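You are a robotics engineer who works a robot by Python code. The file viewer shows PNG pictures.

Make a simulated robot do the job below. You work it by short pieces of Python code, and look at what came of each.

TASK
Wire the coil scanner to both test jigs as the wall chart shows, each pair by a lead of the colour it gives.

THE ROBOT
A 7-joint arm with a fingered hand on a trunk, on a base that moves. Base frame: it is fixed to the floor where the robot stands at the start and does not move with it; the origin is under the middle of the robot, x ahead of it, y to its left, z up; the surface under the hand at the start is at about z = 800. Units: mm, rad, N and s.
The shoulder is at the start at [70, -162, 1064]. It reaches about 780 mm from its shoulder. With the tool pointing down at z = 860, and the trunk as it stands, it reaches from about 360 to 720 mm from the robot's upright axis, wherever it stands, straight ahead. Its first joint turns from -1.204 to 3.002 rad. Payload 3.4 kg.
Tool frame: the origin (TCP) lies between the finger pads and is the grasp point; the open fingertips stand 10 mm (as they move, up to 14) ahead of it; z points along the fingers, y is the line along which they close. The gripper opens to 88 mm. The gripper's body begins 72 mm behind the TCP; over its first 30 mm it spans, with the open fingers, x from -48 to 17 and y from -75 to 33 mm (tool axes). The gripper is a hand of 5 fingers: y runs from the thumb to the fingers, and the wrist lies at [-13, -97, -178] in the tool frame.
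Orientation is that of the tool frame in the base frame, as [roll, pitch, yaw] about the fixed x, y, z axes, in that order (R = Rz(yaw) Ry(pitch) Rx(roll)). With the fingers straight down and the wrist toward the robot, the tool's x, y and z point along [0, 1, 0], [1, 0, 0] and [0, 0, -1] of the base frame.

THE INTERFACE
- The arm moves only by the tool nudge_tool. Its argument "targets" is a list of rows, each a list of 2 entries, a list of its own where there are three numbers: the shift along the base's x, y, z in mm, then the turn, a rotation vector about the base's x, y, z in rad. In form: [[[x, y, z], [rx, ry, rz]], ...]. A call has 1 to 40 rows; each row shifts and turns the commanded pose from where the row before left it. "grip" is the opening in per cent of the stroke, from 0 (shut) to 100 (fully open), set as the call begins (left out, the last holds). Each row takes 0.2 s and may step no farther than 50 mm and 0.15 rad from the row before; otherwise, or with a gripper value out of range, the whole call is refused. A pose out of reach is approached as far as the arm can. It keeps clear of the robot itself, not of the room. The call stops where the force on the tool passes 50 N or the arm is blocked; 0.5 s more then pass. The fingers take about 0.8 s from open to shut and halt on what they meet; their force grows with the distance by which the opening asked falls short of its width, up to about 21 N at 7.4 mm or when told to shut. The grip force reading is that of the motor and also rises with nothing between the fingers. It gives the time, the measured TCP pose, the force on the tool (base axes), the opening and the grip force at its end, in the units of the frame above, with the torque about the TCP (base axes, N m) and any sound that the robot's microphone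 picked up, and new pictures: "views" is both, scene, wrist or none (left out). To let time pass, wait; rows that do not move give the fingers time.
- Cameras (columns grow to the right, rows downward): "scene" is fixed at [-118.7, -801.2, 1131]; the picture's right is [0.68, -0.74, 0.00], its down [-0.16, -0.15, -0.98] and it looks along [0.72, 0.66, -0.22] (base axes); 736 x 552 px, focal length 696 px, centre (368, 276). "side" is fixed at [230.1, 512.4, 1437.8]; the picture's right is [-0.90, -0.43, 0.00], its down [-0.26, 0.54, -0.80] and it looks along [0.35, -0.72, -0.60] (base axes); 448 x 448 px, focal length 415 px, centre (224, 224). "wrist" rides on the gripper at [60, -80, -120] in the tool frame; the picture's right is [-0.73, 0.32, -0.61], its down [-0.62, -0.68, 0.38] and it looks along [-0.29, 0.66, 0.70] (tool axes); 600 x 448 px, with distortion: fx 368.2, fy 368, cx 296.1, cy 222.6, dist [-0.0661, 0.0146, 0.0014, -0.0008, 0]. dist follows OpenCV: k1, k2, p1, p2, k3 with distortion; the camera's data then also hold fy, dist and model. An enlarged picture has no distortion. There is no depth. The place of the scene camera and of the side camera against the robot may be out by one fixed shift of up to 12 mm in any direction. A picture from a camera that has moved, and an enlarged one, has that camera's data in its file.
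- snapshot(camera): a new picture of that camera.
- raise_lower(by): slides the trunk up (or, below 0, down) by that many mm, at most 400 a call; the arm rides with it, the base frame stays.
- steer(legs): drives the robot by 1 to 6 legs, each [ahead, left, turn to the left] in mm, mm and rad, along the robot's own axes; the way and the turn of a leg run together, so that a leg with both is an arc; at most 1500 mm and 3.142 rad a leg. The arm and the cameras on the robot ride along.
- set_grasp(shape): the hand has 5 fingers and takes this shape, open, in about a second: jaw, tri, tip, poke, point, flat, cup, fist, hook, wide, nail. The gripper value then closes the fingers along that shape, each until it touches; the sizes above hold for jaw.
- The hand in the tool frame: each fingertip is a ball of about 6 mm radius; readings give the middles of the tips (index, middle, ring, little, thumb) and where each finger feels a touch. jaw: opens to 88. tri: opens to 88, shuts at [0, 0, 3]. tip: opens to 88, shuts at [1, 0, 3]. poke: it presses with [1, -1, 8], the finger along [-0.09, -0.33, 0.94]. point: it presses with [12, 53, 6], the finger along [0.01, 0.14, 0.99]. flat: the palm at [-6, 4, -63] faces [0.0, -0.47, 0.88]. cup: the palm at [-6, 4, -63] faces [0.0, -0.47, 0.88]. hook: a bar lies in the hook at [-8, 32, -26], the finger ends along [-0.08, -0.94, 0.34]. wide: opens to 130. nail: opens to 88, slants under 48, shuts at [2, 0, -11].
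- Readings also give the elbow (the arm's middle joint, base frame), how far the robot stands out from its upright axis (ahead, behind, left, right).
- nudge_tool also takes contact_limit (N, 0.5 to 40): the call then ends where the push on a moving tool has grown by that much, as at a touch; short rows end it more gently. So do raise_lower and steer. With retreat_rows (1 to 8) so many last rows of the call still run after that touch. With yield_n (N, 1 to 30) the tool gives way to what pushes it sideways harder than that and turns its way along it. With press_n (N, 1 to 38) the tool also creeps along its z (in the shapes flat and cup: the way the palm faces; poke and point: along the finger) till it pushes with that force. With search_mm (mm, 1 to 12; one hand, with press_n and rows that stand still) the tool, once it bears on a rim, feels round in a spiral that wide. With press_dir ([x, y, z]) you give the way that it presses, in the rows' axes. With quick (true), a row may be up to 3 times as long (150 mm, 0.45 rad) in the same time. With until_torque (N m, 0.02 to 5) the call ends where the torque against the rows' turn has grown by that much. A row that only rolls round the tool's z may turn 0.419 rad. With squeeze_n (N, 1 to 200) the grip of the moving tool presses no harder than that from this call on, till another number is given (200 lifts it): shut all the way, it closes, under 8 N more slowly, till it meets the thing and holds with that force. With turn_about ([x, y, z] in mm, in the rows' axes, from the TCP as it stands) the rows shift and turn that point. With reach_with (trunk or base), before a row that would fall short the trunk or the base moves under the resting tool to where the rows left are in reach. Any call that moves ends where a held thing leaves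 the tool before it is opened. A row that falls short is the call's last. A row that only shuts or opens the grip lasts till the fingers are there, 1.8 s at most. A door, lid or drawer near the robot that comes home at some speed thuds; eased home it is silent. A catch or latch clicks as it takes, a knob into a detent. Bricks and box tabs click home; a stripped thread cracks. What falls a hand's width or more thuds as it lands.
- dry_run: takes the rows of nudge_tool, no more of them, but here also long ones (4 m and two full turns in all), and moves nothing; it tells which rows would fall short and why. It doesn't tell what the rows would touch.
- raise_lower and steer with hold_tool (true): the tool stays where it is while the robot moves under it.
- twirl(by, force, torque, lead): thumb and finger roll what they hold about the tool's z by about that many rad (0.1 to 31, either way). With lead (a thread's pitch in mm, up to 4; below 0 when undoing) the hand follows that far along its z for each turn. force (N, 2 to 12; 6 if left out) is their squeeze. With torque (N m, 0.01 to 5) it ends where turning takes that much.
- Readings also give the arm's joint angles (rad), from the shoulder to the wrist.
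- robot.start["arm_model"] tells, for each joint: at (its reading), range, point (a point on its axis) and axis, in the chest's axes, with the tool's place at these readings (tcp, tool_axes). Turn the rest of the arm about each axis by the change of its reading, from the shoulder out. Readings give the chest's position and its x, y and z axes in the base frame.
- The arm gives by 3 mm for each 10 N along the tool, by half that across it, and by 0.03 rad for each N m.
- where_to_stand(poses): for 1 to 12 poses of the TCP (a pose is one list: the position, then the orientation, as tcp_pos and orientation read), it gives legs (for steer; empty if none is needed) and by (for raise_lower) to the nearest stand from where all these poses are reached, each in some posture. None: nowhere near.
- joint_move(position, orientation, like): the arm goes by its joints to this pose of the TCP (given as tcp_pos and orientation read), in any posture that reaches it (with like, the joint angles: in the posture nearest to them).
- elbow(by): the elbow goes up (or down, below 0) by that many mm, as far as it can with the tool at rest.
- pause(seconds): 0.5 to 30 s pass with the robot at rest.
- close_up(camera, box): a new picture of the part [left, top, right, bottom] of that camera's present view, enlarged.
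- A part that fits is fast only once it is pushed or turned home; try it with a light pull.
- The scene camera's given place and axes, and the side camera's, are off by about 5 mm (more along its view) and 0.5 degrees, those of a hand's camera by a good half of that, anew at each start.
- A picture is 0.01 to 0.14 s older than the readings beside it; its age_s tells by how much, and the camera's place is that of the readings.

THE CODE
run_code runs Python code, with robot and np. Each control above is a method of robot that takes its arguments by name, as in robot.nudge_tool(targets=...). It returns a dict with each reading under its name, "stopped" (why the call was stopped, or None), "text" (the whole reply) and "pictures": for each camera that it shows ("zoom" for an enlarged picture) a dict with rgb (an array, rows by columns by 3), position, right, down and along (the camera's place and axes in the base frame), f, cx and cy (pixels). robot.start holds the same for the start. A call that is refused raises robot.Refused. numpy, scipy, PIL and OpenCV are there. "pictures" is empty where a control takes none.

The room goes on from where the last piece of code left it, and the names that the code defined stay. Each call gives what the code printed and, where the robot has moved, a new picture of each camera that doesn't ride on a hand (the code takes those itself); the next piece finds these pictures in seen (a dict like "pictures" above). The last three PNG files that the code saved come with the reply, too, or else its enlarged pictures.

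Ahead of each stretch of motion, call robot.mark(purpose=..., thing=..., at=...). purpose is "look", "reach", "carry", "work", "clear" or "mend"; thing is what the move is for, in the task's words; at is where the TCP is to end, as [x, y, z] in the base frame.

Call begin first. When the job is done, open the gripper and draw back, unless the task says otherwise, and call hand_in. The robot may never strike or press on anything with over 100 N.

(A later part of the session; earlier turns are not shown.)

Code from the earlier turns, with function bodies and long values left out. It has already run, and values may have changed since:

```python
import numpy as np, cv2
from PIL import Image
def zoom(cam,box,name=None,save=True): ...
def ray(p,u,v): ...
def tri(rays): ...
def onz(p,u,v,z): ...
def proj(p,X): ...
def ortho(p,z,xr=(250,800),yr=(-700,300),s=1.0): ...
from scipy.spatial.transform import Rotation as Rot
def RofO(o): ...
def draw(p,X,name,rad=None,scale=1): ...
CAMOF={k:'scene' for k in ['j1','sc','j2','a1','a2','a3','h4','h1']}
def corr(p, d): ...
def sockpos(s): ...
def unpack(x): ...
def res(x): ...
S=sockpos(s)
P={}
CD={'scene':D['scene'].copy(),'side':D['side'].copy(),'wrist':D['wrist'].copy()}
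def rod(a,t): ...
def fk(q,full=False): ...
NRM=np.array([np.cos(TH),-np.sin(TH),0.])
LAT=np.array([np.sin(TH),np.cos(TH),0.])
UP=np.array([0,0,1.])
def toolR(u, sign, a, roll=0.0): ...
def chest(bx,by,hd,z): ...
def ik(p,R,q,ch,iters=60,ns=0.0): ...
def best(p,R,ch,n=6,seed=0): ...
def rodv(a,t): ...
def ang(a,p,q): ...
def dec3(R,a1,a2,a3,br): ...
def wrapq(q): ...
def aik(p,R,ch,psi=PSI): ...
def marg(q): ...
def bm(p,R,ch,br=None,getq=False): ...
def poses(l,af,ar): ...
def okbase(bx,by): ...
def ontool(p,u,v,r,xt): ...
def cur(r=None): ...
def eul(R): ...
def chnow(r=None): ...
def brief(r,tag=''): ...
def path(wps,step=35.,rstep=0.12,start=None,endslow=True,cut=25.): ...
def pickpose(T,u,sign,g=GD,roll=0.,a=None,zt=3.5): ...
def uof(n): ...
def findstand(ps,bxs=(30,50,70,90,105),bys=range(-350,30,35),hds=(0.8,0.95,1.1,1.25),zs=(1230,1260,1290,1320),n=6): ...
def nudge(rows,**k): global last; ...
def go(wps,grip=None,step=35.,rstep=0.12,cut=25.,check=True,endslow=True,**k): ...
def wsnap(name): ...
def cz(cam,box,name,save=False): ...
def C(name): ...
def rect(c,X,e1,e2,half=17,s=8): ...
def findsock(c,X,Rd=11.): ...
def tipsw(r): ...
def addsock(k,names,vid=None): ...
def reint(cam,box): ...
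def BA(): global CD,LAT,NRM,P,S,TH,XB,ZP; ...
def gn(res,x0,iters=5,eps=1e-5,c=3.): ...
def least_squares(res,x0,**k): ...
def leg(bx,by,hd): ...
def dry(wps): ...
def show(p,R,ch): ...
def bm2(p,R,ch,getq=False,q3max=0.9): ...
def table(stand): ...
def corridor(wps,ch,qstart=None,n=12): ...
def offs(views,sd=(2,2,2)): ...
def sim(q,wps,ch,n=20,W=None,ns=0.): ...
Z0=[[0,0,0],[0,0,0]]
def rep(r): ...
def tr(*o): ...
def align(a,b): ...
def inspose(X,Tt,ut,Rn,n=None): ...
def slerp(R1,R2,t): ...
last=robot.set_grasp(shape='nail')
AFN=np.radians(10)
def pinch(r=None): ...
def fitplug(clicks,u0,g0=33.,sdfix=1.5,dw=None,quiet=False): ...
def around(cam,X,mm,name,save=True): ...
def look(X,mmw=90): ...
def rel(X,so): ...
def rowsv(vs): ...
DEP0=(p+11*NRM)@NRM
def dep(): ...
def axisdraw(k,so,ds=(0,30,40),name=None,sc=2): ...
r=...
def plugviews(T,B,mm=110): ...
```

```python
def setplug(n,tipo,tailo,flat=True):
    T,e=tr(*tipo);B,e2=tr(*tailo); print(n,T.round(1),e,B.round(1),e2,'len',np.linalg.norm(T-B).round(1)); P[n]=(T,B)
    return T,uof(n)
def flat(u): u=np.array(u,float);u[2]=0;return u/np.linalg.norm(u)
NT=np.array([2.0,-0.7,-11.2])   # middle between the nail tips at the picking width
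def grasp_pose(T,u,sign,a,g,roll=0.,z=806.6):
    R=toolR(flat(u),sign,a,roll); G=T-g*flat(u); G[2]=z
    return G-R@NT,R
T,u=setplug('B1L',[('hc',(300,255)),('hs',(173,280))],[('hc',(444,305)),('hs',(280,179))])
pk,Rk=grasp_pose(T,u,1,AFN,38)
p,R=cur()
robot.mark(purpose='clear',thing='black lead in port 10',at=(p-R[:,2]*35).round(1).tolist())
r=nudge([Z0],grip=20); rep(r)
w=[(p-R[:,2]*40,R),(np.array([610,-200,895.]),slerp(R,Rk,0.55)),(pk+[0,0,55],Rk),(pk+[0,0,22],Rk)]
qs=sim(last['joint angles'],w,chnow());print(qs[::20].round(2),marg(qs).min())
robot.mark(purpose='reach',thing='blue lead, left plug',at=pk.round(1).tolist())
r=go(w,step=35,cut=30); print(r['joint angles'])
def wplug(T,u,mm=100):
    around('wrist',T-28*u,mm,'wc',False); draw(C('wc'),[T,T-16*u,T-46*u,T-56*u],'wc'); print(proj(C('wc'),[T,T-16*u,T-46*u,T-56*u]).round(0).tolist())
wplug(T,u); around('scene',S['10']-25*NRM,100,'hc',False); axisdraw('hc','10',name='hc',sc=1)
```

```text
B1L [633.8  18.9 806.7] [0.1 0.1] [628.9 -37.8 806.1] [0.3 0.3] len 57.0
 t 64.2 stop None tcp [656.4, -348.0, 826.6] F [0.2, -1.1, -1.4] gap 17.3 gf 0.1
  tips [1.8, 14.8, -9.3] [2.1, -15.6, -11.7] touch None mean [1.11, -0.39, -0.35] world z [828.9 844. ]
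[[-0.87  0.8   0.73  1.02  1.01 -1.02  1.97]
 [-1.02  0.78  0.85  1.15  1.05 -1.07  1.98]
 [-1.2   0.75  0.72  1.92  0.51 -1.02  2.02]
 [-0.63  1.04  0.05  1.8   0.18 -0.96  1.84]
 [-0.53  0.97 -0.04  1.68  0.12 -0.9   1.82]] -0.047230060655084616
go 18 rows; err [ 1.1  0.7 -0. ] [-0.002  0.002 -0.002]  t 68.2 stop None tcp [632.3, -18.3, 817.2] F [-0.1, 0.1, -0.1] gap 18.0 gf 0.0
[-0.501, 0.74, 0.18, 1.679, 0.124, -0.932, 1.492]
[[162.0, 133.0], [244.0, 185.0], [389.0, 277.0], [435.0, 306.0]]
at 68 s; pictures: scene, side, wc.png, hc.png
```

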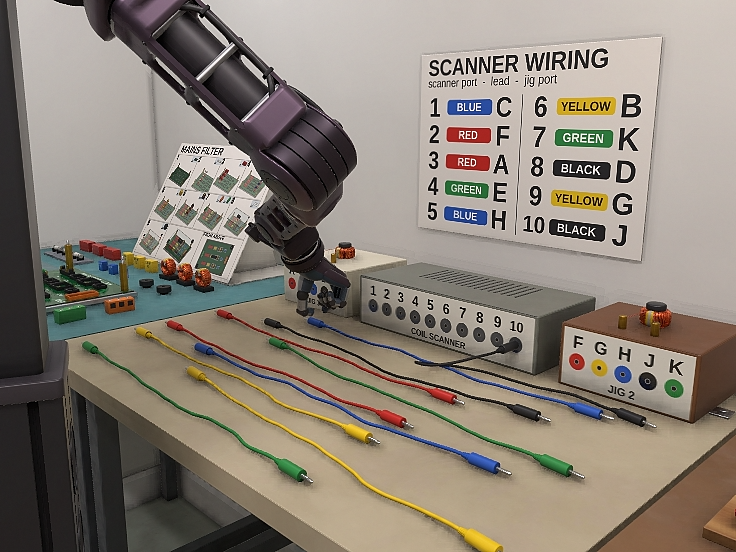

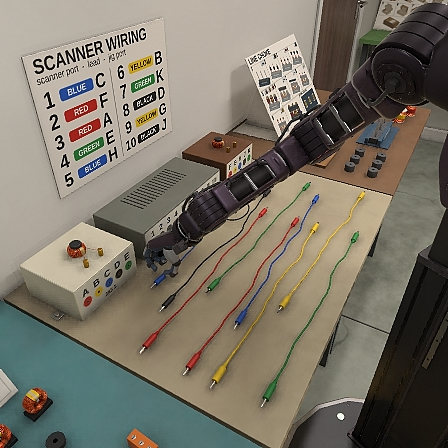

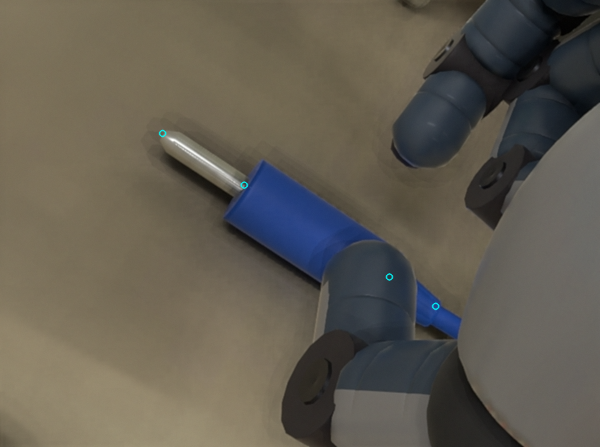

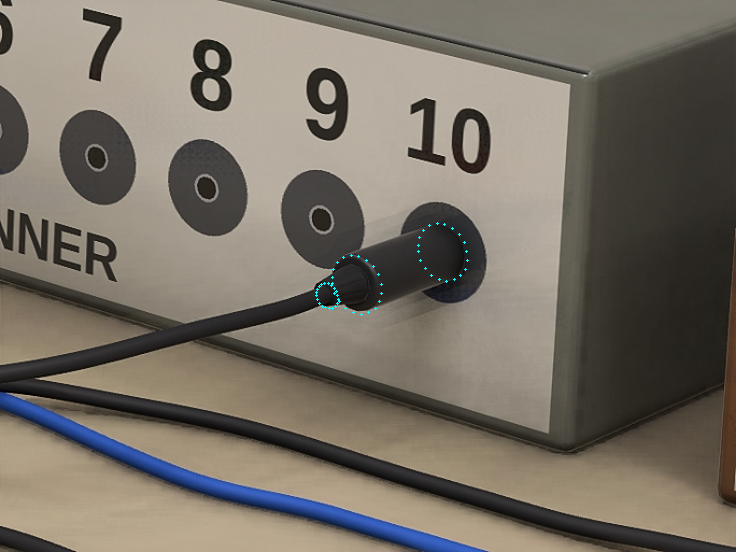

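```python
def grasp(pk,Rk,grip=None,sq=7):
    r=go([(pk+[0,0,2.5],Rk)],grip=grip,step=12,check=False)
    r=nudge([[[0,0,-2],[0,0,0]],Z0,Z0],press_n=3,press_dir=[0,0,-1]); rep(r)
    if not (r.get('touch') and (r['touch'][0] or r['touch'][4])):
        r=nudge([Z0,Z0],press_n=3,press_dir=[0,0,-1]); rep(r)
    if max(tipsw(r)[[0,4],2])>810: print('TIPS HIGH'); return False
    r=nudge([Z0,Z0,Z0],grip=0,squeeze_n=sq,press_n=3,press_dir=[0,0,-1]); rep(r)
    ok=bool(r.get('touch') and r['touch'][0] and r['touch'][4]) and 5<r['finger_gap']<12
    print('grasp ok',ok); return ok
cc=C('wc'); Tw=onz(cc,161,137,806); Fw=onz(cc,243,192,806); print(Tw,Fw)
pk,Rk=grasp_pose(Fw+16*u,u,1,AFN,38)
ok=grasp(pk,Rk)
p,R=cur(); Tt=R.T@(np.r_[(Fw+16*u)[:2],806]-p); ut=R.T@flat(u); print(Tt,ut)
Rn=toolR(NRM,1,AFN,np.radians(-25)); pi_,Ri=inspose(S['5']-9*NRM,Tt,ut,Rn)
w=[(p+[0,0,30],R),(np.array([595,-95,880.]),slerp(R,Ri,0.55)),(np.array([600,-185,860.]),slerp(R,Ri,0.95)),(pi_-14*NRM+[0,0,3],Ri),(pi_,Ri)]
print(dry(w+[(pi_+28*NRM,Ri)]).split('\n')[0]); qs=sim(last['joint angles'],w,chnow());print(qs[::20].round(2),marg(qs).min())
around('wrist',p+R@Tt-25*u,90,'wc')
```

```text
[633.376  18.761 806.   ] [631.361   2.534 806.   ]
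go 4 rows; err [-0.7 -0.5 -0.2] [-0.002  0.002 -0.003]  t 69.5 stop None tcp [629.5, -20.0, 797.5] F [0.0, -0.4, 0.5] gap 18.0 gf 0.0
 t 70.3 stop None tcp [628.9, -19.2, 795.1] F [-0.1, -0.4, 4.5] gap 18.4 gf 0.0
  tips [1.8, 14.8, -9.3] [1.6, -15.1, -11.7] touch [[-1.1, 12.0, -4.8], None, None, None, [-0.9, -11.0, -4.8]] mean [0.12, -0.4, 3.61] world z [804.6 806.9]
 t 71.5 stop None tcp [627.9, -18.6, 794.4] F [0.4, 0.4, 1.2] gap 10.1 gf 6.9
  tips [3.3, 7.7, -10.9] [1.7, -11.5, -12.1] touch [[3.1, 5.4, -10.6], None, None, None, [2.0, -8.1, -11.0]] mean [0.49, 0.05, 2.88] world z [805.7 806.6]
grasp ok True
[38.793  1.486 -5.037] [ 0.985 -0.003  0.171]
every row is in reach
[[-0.46  0.7   0.15  1.6   0.08 -0.87  1.49]
 [-0.52  0.74  0.2   1.71  0.13 -0.96  1.49]
 [-0.61  0.53  0.59  1.98  0.27 -1.51  1.89]
 [-0.57  0.43  0.88  1.77  0.41 -1.61  2.09]
 [-0.48  0.46  0.86  1.56  0.4  -1.52  2.09]
 [-0.45  0.5   0.85  1.49  0.41 -1.5   2.07]] -0.19628320073864503
at 71 s; pictures: scene, side, wc.png
```

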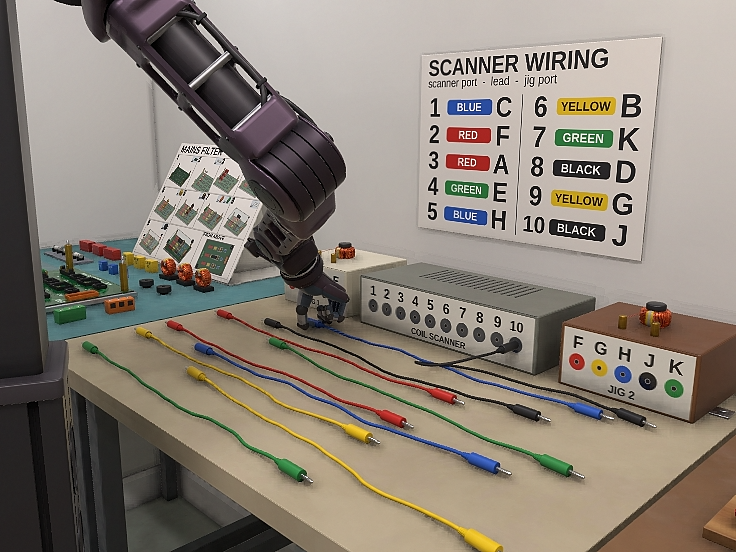

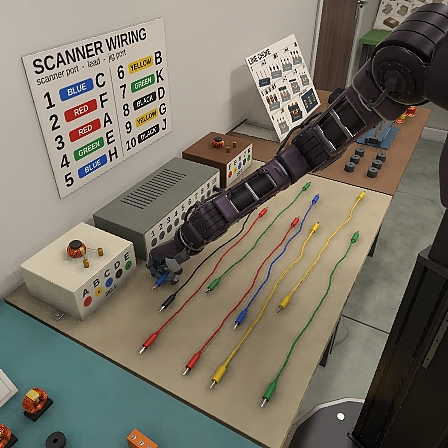

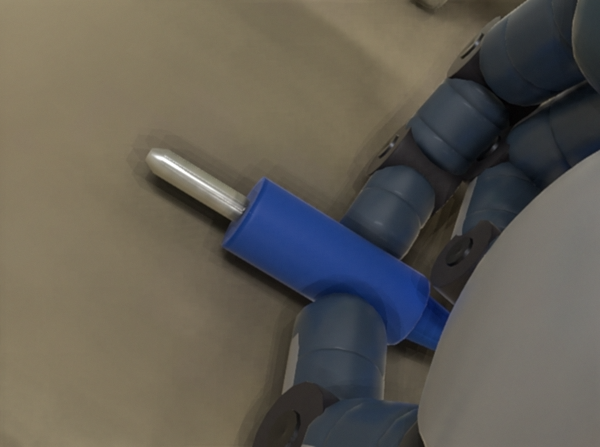

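```python
cc=C('wc'); Tw=onz(cc,147,155,806.2); Fw=onz(cc,245,216,806.2); ut=R.T@flat(Tw-Fw); Tt=R.T@(Tw-p); print(Tt,ut,np.linalg.norm(Tw-Fw))
for roll in (-25,-35,-42):
    Rn=toolR(NRM,1,AFN,np.radians(roll)); pi_,Ri=inspose(S['5']-9*NRM,Tt,ut,Rn)
    w=[(p+[0,0,30],R),(np.array([597,-95,880.]),slerp(R,Ri,0.5)),(np.array([605,-185,860.]),slerp(R,Ri,0.92)),(pi_-14*NRM+[0,0,3],Ri),(pi_,Ri)]
    qs=sim(last['joint angles'],w,chnow());print(roll,qs[-1].round(2),marg(qs).min())
print(dry(w+[(pi_+28*NRM,Ri)]).split('\n')[0])
robot.mark(purpose='carry',thing='blue lead to scanner port 5',at=(pi_+25*NRM).round(1).tolist())
r=go(w,step=26,cut=30); rep(r); print(r['joint angles'])
look(S['5']-15*NRM)
```

```text
[38.688 -3.492 -5.25 ] [ 0.985 -0.016  0.171] 16.69342961365368
-25 [-0.46  0.5   0.85  1.47  0.42 -1.49  2.08] -0.17637514198572957
-35 [-0.52  0.51  0.9   1.43  0.63 -1.39  2.02] -0.05486198743359827
-42 [-0.56  0.52  0.93  1.39  0.79 -1.31  1.96] 0.03504377711861628
every row is in reach
go 19 rows; err [ 1.7 -0.2 -1. ] [ 0.001 -0.001  0.005]  t 75.7 stop None tcp [637.8, -194.9, 824.6] F [-1.3, -0.2, -0.4] gap 7.5 gf 3.2
 t 75.7 stop None tcp [637.8, -194.9, 824.6] F [-1.3, -0.2, -0.4] gap 7.5 gf 3.2
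  tips [2.8, 8.9, -10.0] [2.1, -11.8, -12.1] touch [[2.7, 5.1, -10.1], None, None, None, [3.0, -7.5, -10.7]] mean None world z [826.3 841.6]
[-0.693, 0.607, 0.803, 1.396, 0.93, -1.182, 2.073]
at 76 s; pictures: scene, side, wc.png, hc.png, hs.png
```

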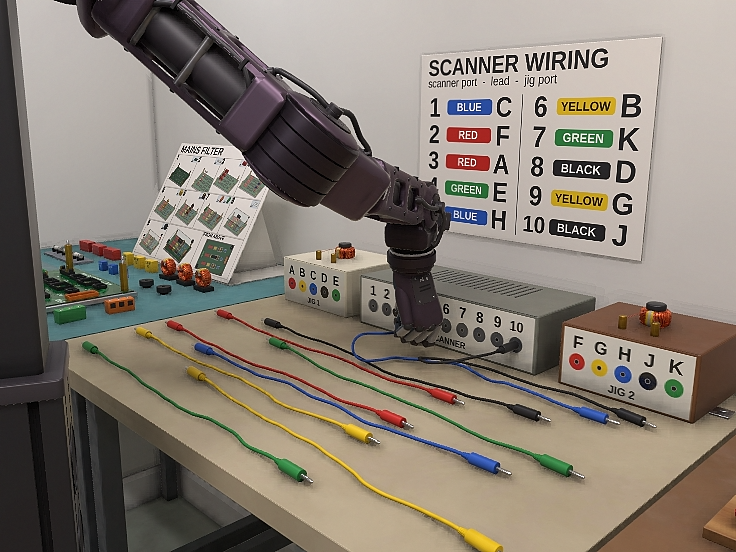

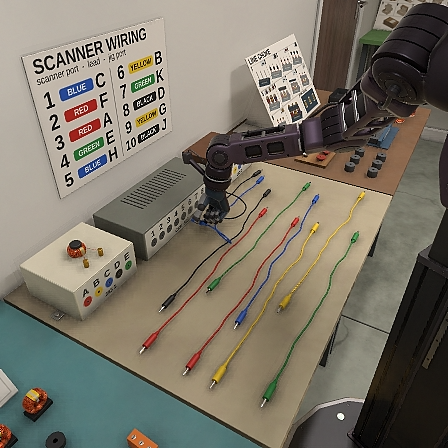

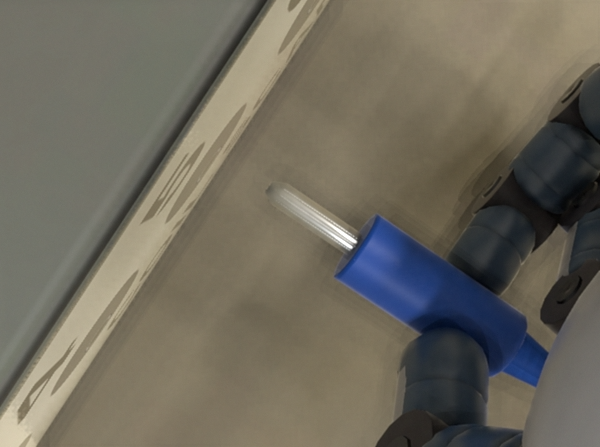

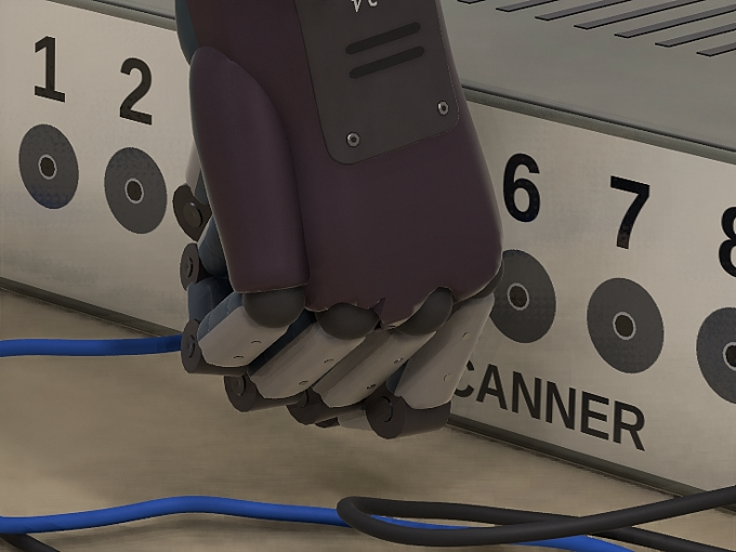

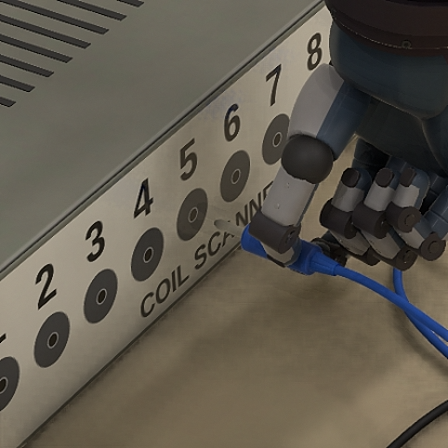

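```python
def fitplug(clicks,u0,socks=(),g0=37.,sdfix=1.5,so=None):
    p,R=cur(); G=pinch()
    u0=np.array(u0,float);u0/=np.linalg.norm(u0); e1=np.cross(u0,[0,1,0]);e1/=np.linalg.norm(e1);e2=np.cross(u0,e1)
    Cc={k:C(k) for k in {c[0] for c in list(clicks)+list(socks)}}
    def un(x): uu=u0+x[3]*e1+x[4]*e2; return x[:3],uu/np.linalg.norm(uu)
    def res(x):
        Tt,uu=un(x); r=[]
        for k,s_,uv in clicks:
            X=p+R@(Tt-s_*uu)+(0 if CAMOF[k]=='wrist' else x[5:8])
            r+=list((proj(Cc[k],X)[0]-uv)/1.5)
        for k,n,uv in socks: r+=list((proj(Cc[k],S[n]-x[5:8])[0]-uv)/1.5)
        d=G-Tt; r+=list((d-uu*(d@uu))/0.8); r+=list(x[5:8]/sdfix); r+=list(x[3:5]/0.15)
        return np.array(r)
    o=gn(res,np.r_[G+g0*u0,0,0,0,0,0],6,1e-4); Tt,uu=un(o.x); dd=o.x[5:8]
    cov=np.linalg.inv(o.jac.T@o.jac); J=np.c_[R,np.zeros((3,2)),np.eye(3)]; A=np.stack([NRM,LAT,UP]); sd=np.sqrt(np.diag(A@J@cov@J.T@A.T))
    print('tip',Tt.round(1),'axis',uu.round(3),'g',round((Tt-G)@uu,1),'off',dd.round(1),'res',o.fun[:2*(len(clicks)+len(socks))].round(1))
    if so: print('tip rel. hole (in, left, up)',rel(p+R@Tt+dd,so),'sd',sd.round(2),'axis left/up',round((R@uu)@LAT,3),round((R@uu)[2],3),'sd',np.sqrt(np.diag(cov))[3:5].round(3))
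    return Tt,uu,dd
Tt,ut,dd=fitplug([('wc',0,(267,190)),('wc',16,(357,249)),('hs',0,(214,221)),('hs',56,(337,269))],ut,[('wc','5',(206,163))],so='5')
```

```text
tip [38.6 -2.6 -6.2] axis [ 0.991 -0.015  0.132] g 36.0 off [-2.3  0.   0.6] res [ 0.7  0.7 -1.6 -0.9  0.9  0.   0.7  0.4  0.8  0.2]
tip rel. hole (in, left, up) [-9.82 -1.28 -0.32] sd [0.26 0.3  0.67] axis left/up -0.023 0.029 sd [0.014 0.018]
at 76 s; pictures: none, as the robot has not moved
```

```python
def fn(r=None): r=r or last; return round(float(np.array(r.get('mean force') or r['wrist_force'])@NRM),1)
def feed(so,Tt,ut,dd,name,to=7.5):
    global DEP0
    p,R=cur(); d0=rel(p+R@Tt+dd,so)[0]
    p1,R1=inspose(S[so]-dd+NRM*min(-3.5,d0+4),Tt,ut,R)
    DEP0=(p1-NRM*min(-3.5,d0+4))@NRM
    robot.mark(purpose='work',thing=name,at=(p1+NRM*(16-min(-3.5,d0+4))).round(1).tolist())
    rv=Rot.from_matrix(R1@R.T).as_rotvec(); k=int(max(1,np.ceil(np.linalg.norm(rv)/0.06),np.ceil(np.linalg.norm(p1-p)/5)))
    rows=[[((p1-p)/k).round(3).tolist(),(rv/k).round(5).tolist()]]*k
    L=to-min(-3.5,d0+4); n=int(np.ceil(L/2.6)); rows=rows+rowsv([NRM*L/n]*n)
    r=nudge(rows,contact_limit=2.5); rep(r); print('depth',dep()); return dep()
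def press(total=24.,lim=16):
    d=dep(); L=total-d; n=int(np.ceil(L/3))
    r=nudge([Z0,Z0],grip=0,squeeze_n=15)
    r=nudge(rowsv([NRM*L/n]*n),contact_limit=lim); rep(r); print('depth',dep(),'force',fn())
def seat(so):
    around('side',S[so]-25*NRM,150,'hs',False);a=axisdraw('hs',so,sc=2)[224:672,224:672]
    around('scene',S[so]-25*NRM,100,'hc',False); b=axisdraw('hc',so,sc=1)[52:500,144:592]
    Image.fromarray(np.hstack([a,b])).save('seat.png')
d=feed('5',Tt,ut,dd,'blue lead into scanner port 5')
if d>3.5: press()
seat('5'); around('wrist',S['5']-15*NRM,90,'wc')
```

```text
t 78.0 stop stopped in row 7: the force on the tool changed by as much as was asked; the commanded pose now lies on the row's line, as far along as the tool got tcp [651.6, -195.7, 827.2] F [-1.1, -0.5, 0.5] gap 7.8 gf 4.7
  tips [2.6, 8.4, -10.8] [2.1, -11.8, -12.1] touch [[2.8, 5.5, -11.1], None, None, None, [1.4, -6.8, -12.0]] mean None world z [829.8 844.2]
depth 4.4
 t 81.1 stop stopped in row 7: the force on the tool changed by as much as was asked; the commanded pose now lies on the row's line, as far along as the tool got tcp [662.4, -197.5, 826.5] F [-9.3, 2.0, 1.5] gap 6.5 gf 15.1
  tips [2.2, 7.6, -11.0] [0.0, -10.6, -11.8] touch [[3.6, 4.8, -10.6], None, None, None, [0.1, -6.4, -12.1]] mean None world z [829.7 842.3]
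depth 15.3 force -9.4
at 81 s; pictures: scene, side, seat.png, wc.png
```

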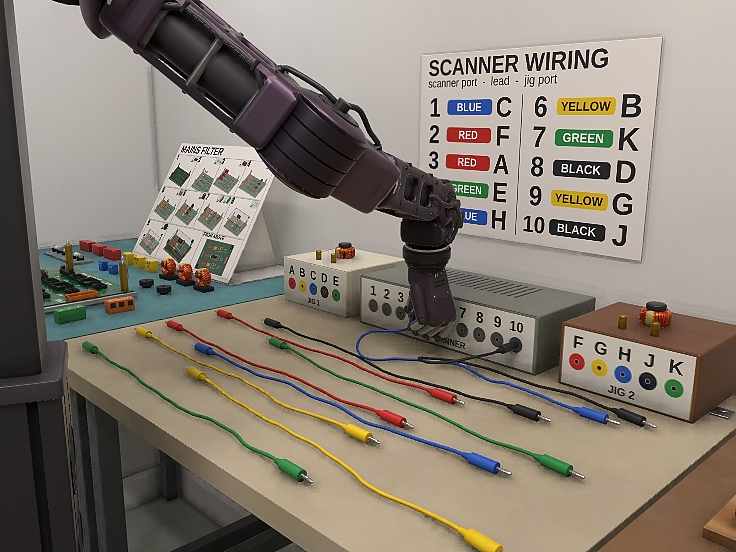

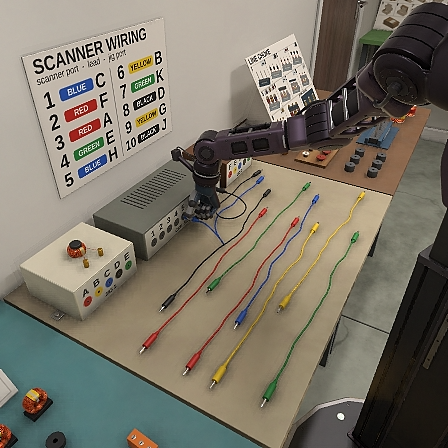

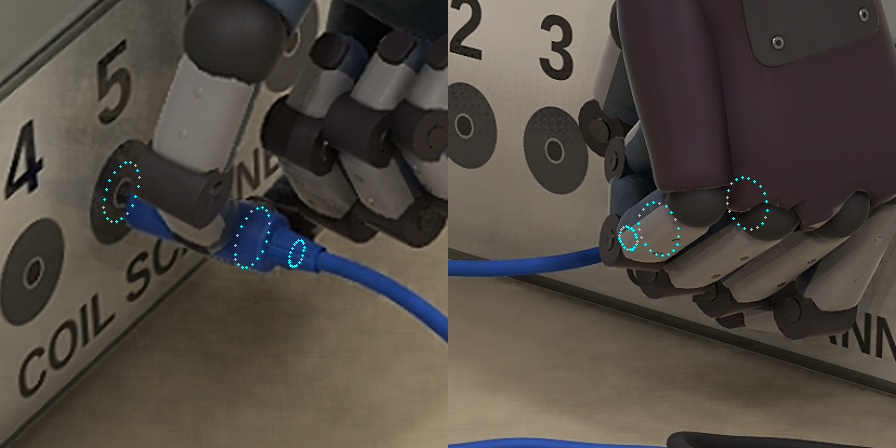

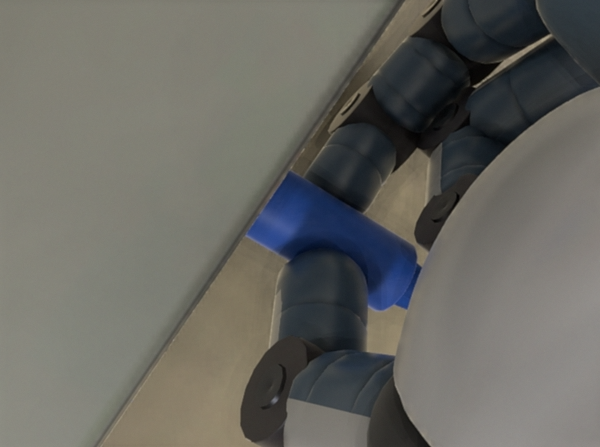

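```python
r=nudge(rowsv([1.2*LAT+0.8*UP+NRM*1,NRM*4,NRM*4]),grip=0,squeeze_n=20,contact_limit=16); rep(r); print(dep(),r['text'].split('\n')[-1])
seat('5'); around('wrist',S['5']-15*NRM,90,'wc')
```

```text
t 82.2 stop None tcp [667.5, -197.2, 826.2] F [-17.0, 2.1, 1.5] gap 6.4 gf 19.8
  tips [3.1, 7.8, -11.4] [-1.5, -10.1, -12.8] touch [[2.5, 5.1, -10.2], None, None, None, [-0.6, -6.1, -11.6]] mean None world z [829.7 842.3]
20.4 heard: snap
at 82 s; pictures: scene, side, seat.png, wc.png
```

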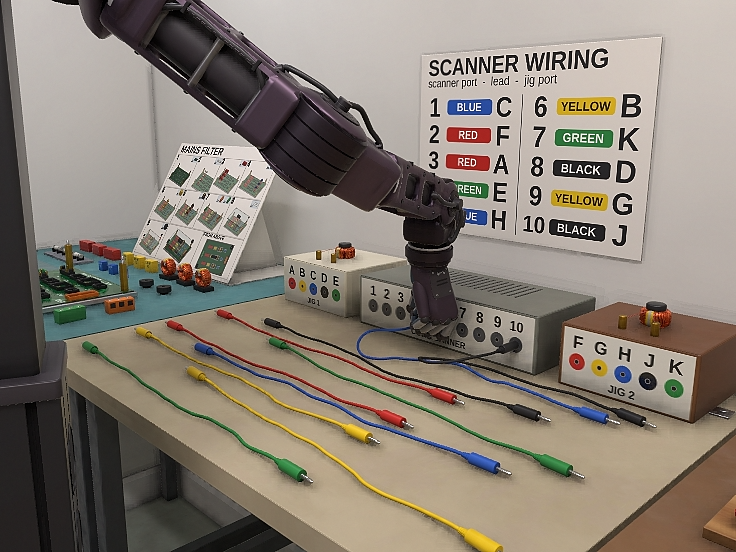

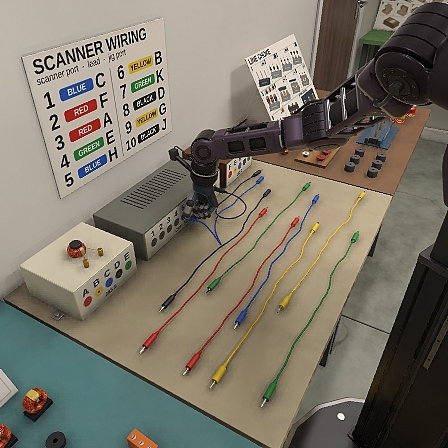

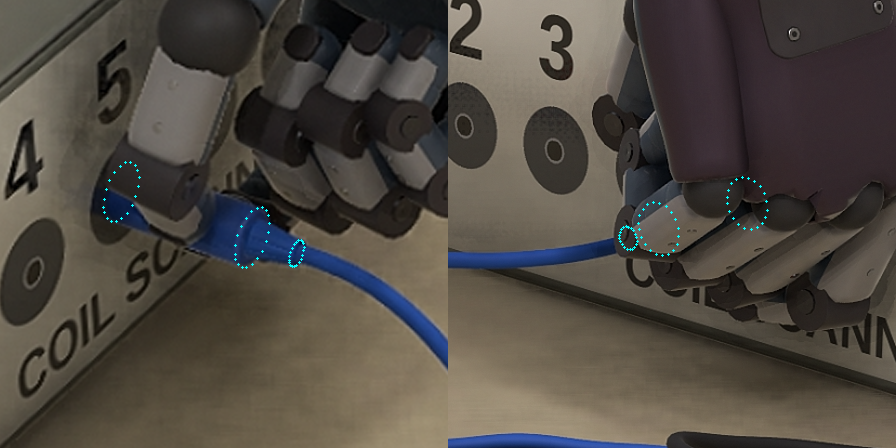

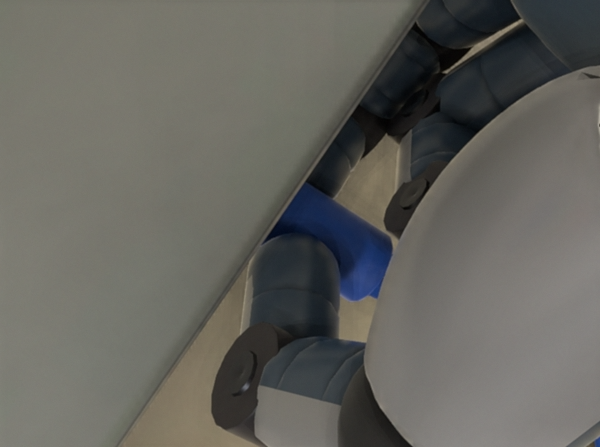

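```python
def rep(r):
    print('t',r['time'],'stop',(r['stopped'] or '')[:60],'tcp',r['tcp_pos'],'F',r['wrist_force'],'mean',r.get('mean force'),'gap',r['finger_gap'],'gf',r['gripper_force'],[l for l in r['text'].split('\n') if 'heard' in l])
    print('   tips',r['fingertips'][0],r['fingertips'][4],'touch',r.get('touch'),'z',tipsw(r)[[0,4],2].round(1))
def pull():
    f=fn(); back=max(0,-f)/1.9
    r=nudge(rowsv([-NRM*back/3]*3)); rep(r)
    r=nudge([Z0]*4,press_n=2.5,press_dir=(-NRM).tolist()); rep(r); print('pull',fn(),'depth',dep())
pull(); seat('5')
```

```text
t 83.1 stop  tcp [666.0, -196.5, 826.9] F [-3.0, 0.2, -0.6] mean None gap 6.4 gf 19.9 []
   tips [3.1, 7.8, -11.4] [1.3, -9.5, -13.3] touch [[3.1, 5.2, -11.2], None, None, None, [0.4, -6.7, -13.0]] z [830.4 843.2]
t 84.4 stop  tcp [663.5, -195.8, 827.8] F [2.1, -1.2, 1.9] mean [1.06, -0.93, 0.18] gap 6.4 gf 12.0 []
   tips [2.9, 8.1, -10.6] [3.6, -10.9, -11.4] touch [[3.3, 4.8, -10.9], None, None, None, [3.9, -7.3, -11.7]] z [830.5 843.8]
pull 1.1 depth 16.3
at 84 s; pictures: scene, side, seat.png
```

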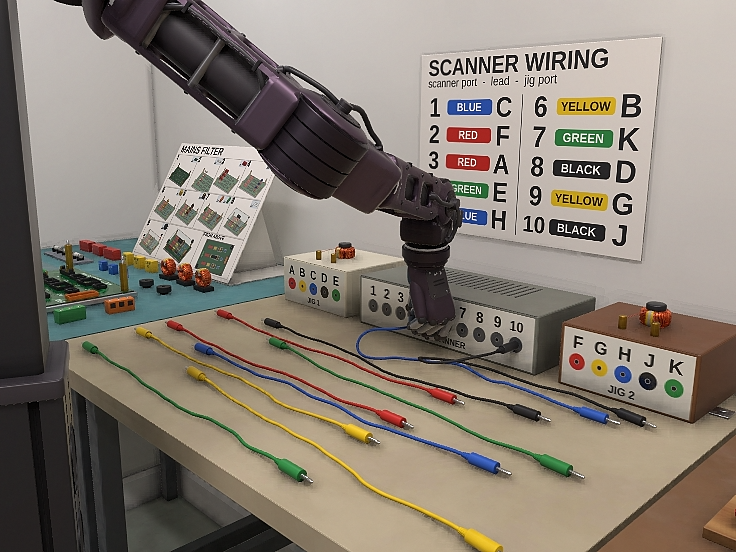

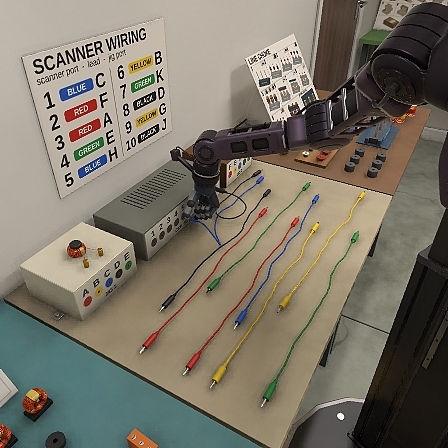

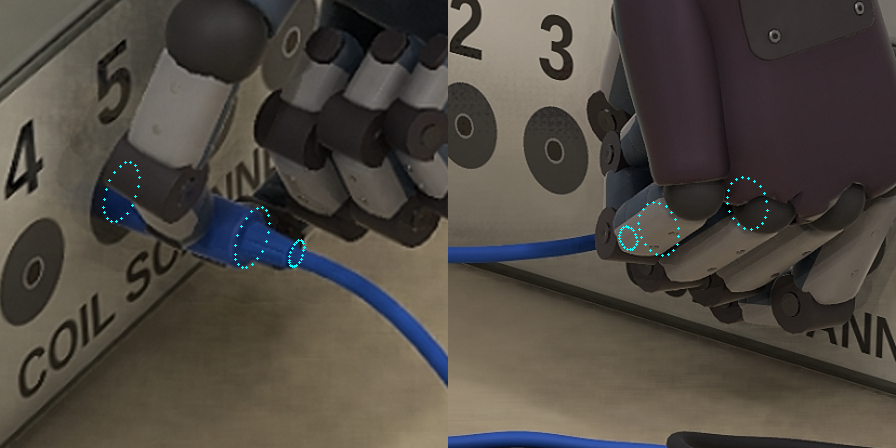

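```python
ARN=np.radians(44); GR=42.
def inspose_nom(so,d,sign=-1,a=ARN,g=GR,roll=0.):
    R=toolR(NRM,sign,a,roll); return S[so]+NRM*(d-g)-R@NT,R
def table(stand):
    ch=chest(*stand); print('STAND',stand)
    print('  Lpick',{n:round(float(bm2(*grasp_pose(P[n+'L'][0],uof(n+'L'),-1,ARN,GR),ch)),2) for n in ['K2','R1','G1','R2','B2','Y1','Y2','G2']})
    print('  Rpick',{n:round(float(bm2(*grasp_pose(P[n+'R'][0],uof(n+'R'),-1,ARN,GR),ch)),2) for n in ['K1','B1','K2','R1','G1','R2','B2','Y1','Y2','G2']})
    print('  ins  ',{n:round(float(min(bm2(*inspose_nom(n,d),ch) for d in (-10,22))),2) for n in ['A','C','E','1','3','6','9','F','H','J','K']})
for st_ in [(60,-72,1.1,1298),(100,-200,0.9,1298),(100,-240,0.9,1298),(100,-240,0.7,1298),(100,-240,0.7,1250),(100,-200,0.6,1250),(60,-240,0.7,1250),(100,-150,0.5,1250),(100,-240,0.5,1298)]: table(st_)
plugviews(*P['K1R'],mm=150)
```

```text
STAND (60, -72, 1.1, 1298)
  Lpick {'K2': 0.04, 'R1': 0.21, 'G1': 0.23, 'R2': 0.2, 'B2': 0.19, 'Y1': 0.3, 'Y2': 0.41, 'G2': 0.54}
  Rpick {'K1': -0.23, 'B1': 0.5, 'K2': 0.49, 'R1': 0.43, 'G1': 0.33, 'R2': 0.3, 'B2': 0.22, 'Y1': 0.19, 'Y2': 0.19, 'G2': 0.04}
  ins   {'A': 0.9, 'C': 0.94, 'E': 0.85, '1': 0.65, '3': 0.52, '6': 0.36, '9': 0.22, 'F': -0.81, 'H': -1.23, 'J': -1.45, 'K': -1.67}
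STAND (100, -200, 0.9, 1298)
  Lpick {'K2': 0.13, 'R1': -0.31, 'G1': 0.16, 'R2': 0.32, 'B2': 0.35, 'Y1': 0.47, 'Y2': 0.42, 'G2': 0.72}
  Rpick {'K1': 0.52, 'B1': 0.47, 'K2': 0.42, 'R1': 0.25, 'G1': 0.36, 'R2': 0.19, 'B2': 0.27, 'Y1': 0.18, 'Y2': 0.09, 'G2': 0.1}
  ins   {'A': 0.57, 'C': 0.75, 'E': 0.77, '1': 0.85, '3': 0.8, '6': 0.76, '9': 0.57, 'F': 0.38, 'H': 0.3, 'J': 0.14, 'K': -0.31}
STAND (100, -240, 0.9, 1298)
  Lpick {'K2': -0.21, 'R1': -0.5, 'G1': 0.2, 'R2': 0.26, 'B2': 0.39, 'Y1': 0.43, 'Y2': 0.5, 'G2': 0.68}
  Rpick {'K1': 0.47, 'B1': 0.4, 'K2': 0.36, 'R1': 0.21, 'G1': 0.37, 'R2': 0.13, 'B2': 0.29, 'Y1': 0.1, 'Y2': 0.07, 'G2': 0.04}
  ins   {'A': 0.32, 'C': 0.68, 'E': 0.75, '1': 0.81, '3': 0.82, '6': 0.79, '9': 0.65, 'F': 0.4, 'H': 0.34, 'J': 0.29, 'K': 0.25}
STAND (100, -240, 0.7, 1298)
  Lpick {'K2': -0.41, 'R1': -0.74, 'G1': 0.19, 'R2': -0.23, 'B2': 0.36, 'Y1': 0.31, 'Y2': 0.54, 'G2': 0.61}
  Rpick {'K1': 0.42, 'B1': 0.37, 'K2': 0.34, 'R1': 0.21, 'G1': 0.39, 'R2': 0.18, 'B2': 0.37, 'Y1': 0.15, 'Y2': 0.15, 'G2': 0.09}
  ins   {'A': -0.28, 'C': 0.45, 'E': 0.74, '1': 0.8, '3': 0.85, '6': 0.82, '9': 0.85, 'F': 0.73, 'H': 0.55, 'J': 0.45, 'K': 0.36}
STAND (100, -240, 0.7, 1250)
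  Lpick {'K2': 0.06, 'R1': -0.48, 'G1': 0.33, 'R2': 0.38, 'B2': 0.51, 'Y1': 0.53, 'Y2': 0.65, 'G2': 0.68}
  Rpick {'K1': 0.25, 'B1': 0.18, 'K2': 0.14, 'R1': 0.11, 'G1': 0.33, 'R2': 0.1, 'B2': 0.3, 'Y1': 0.09, 'Y2': 0.06, 'G2': 0.05}
  ins   {'A': 0.31, 'C': 0.69, 'E': 0.66, '1': 0.69, '3': 0.71, '6': 0.64, '9': 0.67, 'F': 0.47, 'H': 0.4, 'J': 0.41, 'K': 0.35}
STAND (100, -200, 0.6, 1250)
  Lpick {'K2': 0.05, 'R1': -0.4, 'G1': 0.29, 'R2': 0.38, 'B2': 0.47, 'Y1': 0.53, 'Y2': 0.63, 'G2': 0.68}
  Rpick {'K1': 0.3, 'B1': 0.22, 'K2': 0.17, 'R1': 0.11, 'G1': 0.36, 'R2': 0.17, 'B2': 0.34, 'Y1': 0.16, 'Y2': 0.12, 'G2': 0.16}
  ins   {'A': 0.44, 'C': 0.7, 'E': 0.69, '1': 0.74, '3': 0.71, '6': 0.67, '9': 0.73, 'F': 0.53, 'H': 0.47, 'J': 0.45, 'K': 0.35}
STAND (60, -240, 0.7, 1250)
  Lpick {'K2': -0.43, 'R1': -0.75, 'G1': 0.22, 'R2': -0.01, 'B2': 0.41, 'Y1': 0.41, 'Y2': 0.58, 'G2': 0.64}
  Rpick {'K1': 0.28, 'B1': 0.19, 'K2': 0.12, 'R1': 0.09, 'G1': 0.26, 'R2': 0.13, 'B2': 0.31, 'Y1': 0.13, 'Y2': 0.15, 'G2': 0.08}
  ins   {'A': -0.25, 'C': 0.48, 'E': 0.77, '1': 0.8, '3': 0.85, '6': 0.78, '9': 0.81, 'F': 0.53, 'H': 0.47, 'J': 0.48, 'K': 0.4}
STAND (100, -150, 0.5, 1250)
  Lpick {'K2': 0.04, 'R1': -0.3, 'G1': 0.23, 'R2': 0.39, 'B2': 0.42, 'Y1': 0.53, 'Y2': 0.54, 'G2': 0.66}
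  Rpick {'K1': 0.39, 'B1': 0.29, 'K2': 0.21, 'R1': 0.1, 'G1': 0.4, 'R2': 0.24, 'B2': 0.38, 'Y1': 0.25, 'Y2': 0.19, 'G2': 0.13}
  ins   {'A': 0.59, 'C': 0.73, 'E': 0.74, '1': 0.78, '3': 0.73, '6': 0.72, '9': 0.82, 'F': 0.59, 'H': 0.42, 'J': 0.31, 'K': 0.14}
STAND (100, -240, 0.5, 1298)
  Lpick {'K2': -0.66, 'R1': -1.02, 'G1': 0.14, 'R2': -0.51, 'B2': 0.31, 'Y1': -0.27, 'Y2': 0.54, 'G2': 0.37}
  Rpick {'K1': 0.39, 'B1': 0.33, 'K2': 0.31, 'R1': 0.23, 'G1': 0.42, 'R2': 0.17, 'B2': 0.38, 'Y1': 0.16, 'Y2': 0.21, 'G2': 0.14}
  ins   {'A': -0.56, 'C': -0.02, 'E': 0.52, '1': 0.83, '3': 0.86, '6': 0.89, '9': 0.89, 'F': 0.74, 'H': 0.57, 'J': 0.47, 'K': 0.38}
hc [[506.0, 322.0], [240.0, 240.0]]
hs [[256.0, 201.0], [202.0, 252.0]]
at 84 s; pictures: hc.png, hs.png
```

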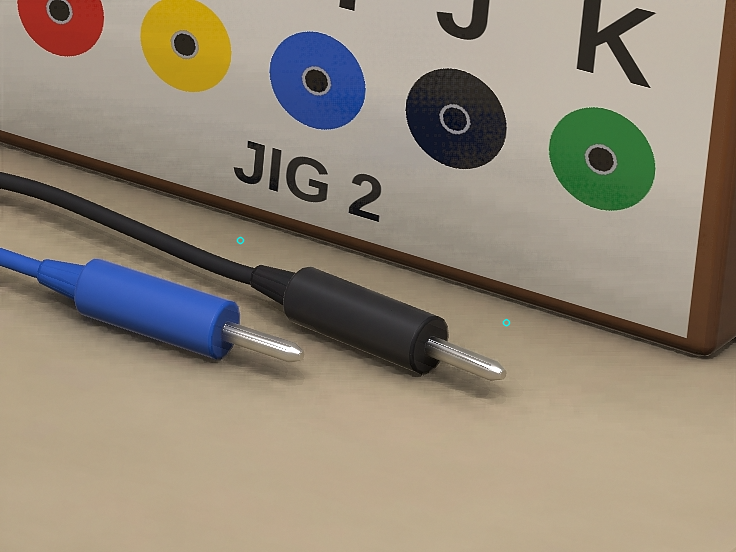

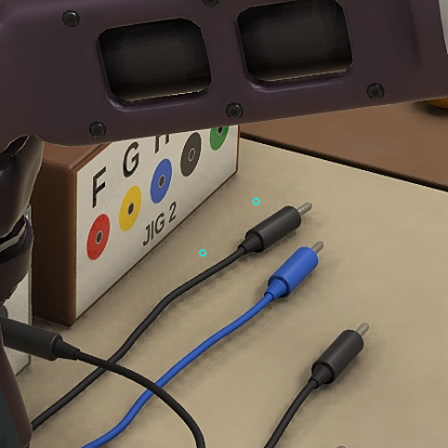

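```python
setplug('K1R',[('hc',(506,375)),('hs',(312,205))],[('hc',(253,276)),('hs',(241,251))])
setplug('B1R',[('hc',(303,355)),('hs',(323,243))],[('hc',(39,268)),('hs',(269,296))])
def topview(name='top',z=806,xr=(250,730),yr=(-640,230),s=1.15):
    ims=[]
    for cam in ('side','scene'):
        out=None
        base=corr(robot.snapshot(camera=cam)['pictures'][cam],CD[cam])
        xs=np.arange(xr[1],xr[0],-1/s); ys=np.arange(yr[1],yr[0],-1/s); Y,X=np.meshgrid(ys,xs); W3=np.stack([X.ravel(),Y.ravel(),np.full(X.size,z)],1)
        uv=proj(base,W3); H,Wd=base['rgb'].shape[:2]; out=np.zeros((X.size,3),np.uint8)
        l,t=np.maximum(uv.min(0),0);r_,b=np.minimum(uv.max(0),[Wd,H]); tw,th=Wd/3,H/3
        for x0 in np.arange(l,r_,tw-4):
            for y0 in np.arange(t,b,th-4):
                x1=min(x0,Wd-tw);y1=min(y0,H-th); m=(uv[:,0]>=x1+1)&(uv[:,0]<x1+tw-1)&(uv[:,1]>=y1+1)&(uv[:,1]<y1+th-1)
                if m.sum()<10: continue
                c=corr(zoom(cam,[int(x1),int(y1),int(x1+tw),int(y1+th)]),CD[cam]); q=proj(c,W3).astype(np.float32).reshape(X.shape+(2,))-0.5
                out[m]=cv2.remap(c['rgb'],q[...,0],q[...,1],cv2.INTER_LINEAR,borderMode=cv2.BORDER_REPLICATE).reshape(-1,3)[m]
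        im=out.reshape(X.shape+(3,)).copy()
        for x in range(300,xr[1],100): cv2.putText(im,str(x),(0,int((xr[1]-x)*s)+4),0,0.4,(0,255,255),1)
        for y in range(-600,yr[1],100):
            cv2.putText(im,str(y),(int((yr[1]-y)*s)-14,im.shape[0]-3),0,0.4,(0,255,255),1)
            for x in range(300,xr[1],100): cv2.drawMarker(im,(int((yr[1]-y)*s),int((xr[1]-x)*s)),(0,255,255),cv2.MARKER_CROSS,5)
        ims.append(im)
    Image.fromarray(np.vstack(ims)).save(name+'.png')
topview()
```

```text
K1R [ 609.8 -564.3  806.4] [0.3 0.3] [ 623.  -508.4  806.3] [0. 0.] len 57.4
B1R [ 591.5 -531.9  806.7] [0.2 0.2] [ 595.3 -475.1  807.1] [0.2 0.2] len 57.0
at 84 s; pictures: top.png
```

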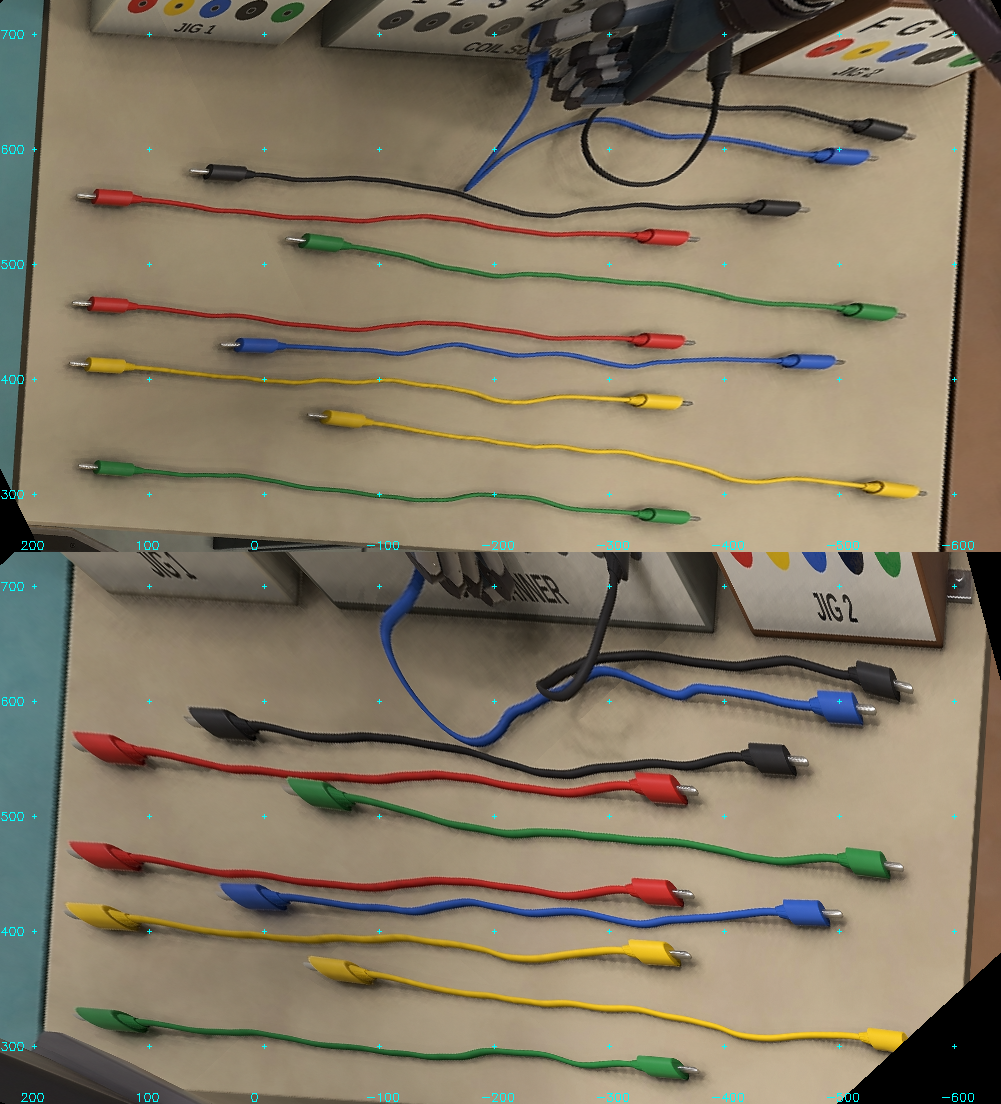

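```python
cz('side',[298,200,448,448],'l2',True); cz('scene',[0,300,200,450],'l1',True)
ch=C('l1');cs_=C('l2')
x,y,h=last['robot x, y, heading']
def tobase(X): d=X-[x,y,0]; return np.array([d[0]*np.cos(h)+d[1]*np.sin(h),-d[0]*np.sin(h)+d[1]*np.cos(h),d[2]]).round(0)
cs=corr(robot.snapshot(camera='scene')['pictures']['scene'],CD['scene']); cd=corr(robot.snapshot(camera='side')['pictures']['side'],CD['side'])
for nm,c_,uv in (('scene col edge',cs,(68,400)),('scene upper',cs,(45,300)),('side col edge',cd,(388,340)),('side col top',cd,(408,268))):
    o,d=ray(c_,*uv); n=np.cross(d,UP);n/=np.linalg.norm(n); print(nm,'distance of the sight plane from the axis',((o-[x,y,0])@n).round(0),'normal',n.round(2))
def search(ps,n=5,bxs=(70,100,125),bys=range(-320,41,40),hds=(0.5,0.7,0.9,1.1,1.3),zs=(1200,1250,1298)):
    out=[]
    for bx in bxs:
      for by in bys:
        if min(np.hypot(bx-331,by-150),np.hypot(bx-283,by+559))<280: continue
        for hd in hds:
          for zc in zs:
            m=[]
            for p,R in ps:
                m.append(bm2(p,R,chest(bx,by,hd,zc)))
                if m[-1]<0.0: break
            out.append((min(m),(bx,by,hd,zc),np.round(m,2)))
    out.sort(key=lambda t:-t[0])
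    for o in out[:n]: print('  ',o[1:])
    return out
def pk_(n,roll=0.): return grasp_pose(P[n][0],uof(n),-1,ARN,GR,roll)
for nm,ps in (('K1R,B1R',[pk_('K1R'),pk_('B1R'),inspose_nom('J',22),inspose_nom('H',-10)]),('K2',[pk_('K2L'),inspose_nom('D',22),pk_('K2R'),inspose_nom('8',22)]),('R1',[pk_('R1L'),inspose_nom('A',22),pk_('R1R'),inspose_nom('3',22)]),('G1',[pk_('G1L'),inspose_nom('7',22),pk_('G1R'),inspose_nom('K',22)])):
    print(nm); search(ps)
```

```text
scene col edge distance of the sight plane from the axis 126.0 normal [ 0.92 -0.39  0.  ]
scene upper distance of the sight plane from the axis 113.0 normal [ 0.93 -0.38  0.  ]
side col edge distance of the sight plane from the axis -101.0 normal [-0.99  0.11  0.  ]
side col top distance of the sight plane from the axis -111.0 normal [-1.    0.09  0.  ]
K1R,B1R
   ((125, -200, 0.7, 1298), array([0.41, 0.44, 0.38, 0.44]))
   ((125, -200, 0.5, 1298), array([0.37, 0.39, 0.43, 0.61]))
   ((70, -240, 0.5, 1298), array([0.38, 0.36, 0.43, 0.57]))
   ((70, -280, 0.9, 1298), array([0.36, 0.37, 0.43, 0.45]))
   ((70, -240, 0.7, 1298), array([0.38, 0.38, 0.36, 0.57]))
K2
   ((125, -240, 1.3, 1298), array([0.29, 0.78, 0.31, 0.31]))
   ((100, -240, 1.3, 1298), array([0.27, 0.85, 0.35, 0.33]))
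   ((125, -280, 1.3, 1298), array([0.29, 0.76, 0.27, 0.37]))
   ((125, -200, 1.3, 1298), array([0.29, 0.81, 0.31, 0.26]))
   ((100, -200, 1.3, 1298), array([0.3 , 0.88, 0.35, 0.26]))
R1
   ((100, -80, 1.3, 1298), array([0.3 , 0.85, 0.32, 0.31]))
   ((125, -80, 0.9, 1250), array([0.29, 0.7 , 0.33, 0.46]))
   ((125, -120, 1.3, 1298), array([0.28, 0.82, 0.3 , 0.34]))
   ((125, -120, 1.1, 1250), array([0.3 , 0.68, 0.28, 0.42]))
   ((100, -160, 1.3, 1298), array([0.28, 0.86, 0.3 , 0.42]))
G1
   ((125, -240, 0.7, 1250), array([0.4 , 0.66, 0.34, 0.37]))
   ((125, -200, 0.5, 1250), array([0.33, 0.73, 0.36, 0.41]))
   ((100, -240, 0.7, 1250), array([0.33, 0.75, 0.33, 0.42]))
   ((125, -200, 0.7, 1250), array([0.36, 0.69, 0.35, 0.31]))
   ((125, -280, 0.9, 1298), array([0.29, 0.8 , 0.32, 0.32]))
at 84 s; pictures: l2.png, l1.png
```

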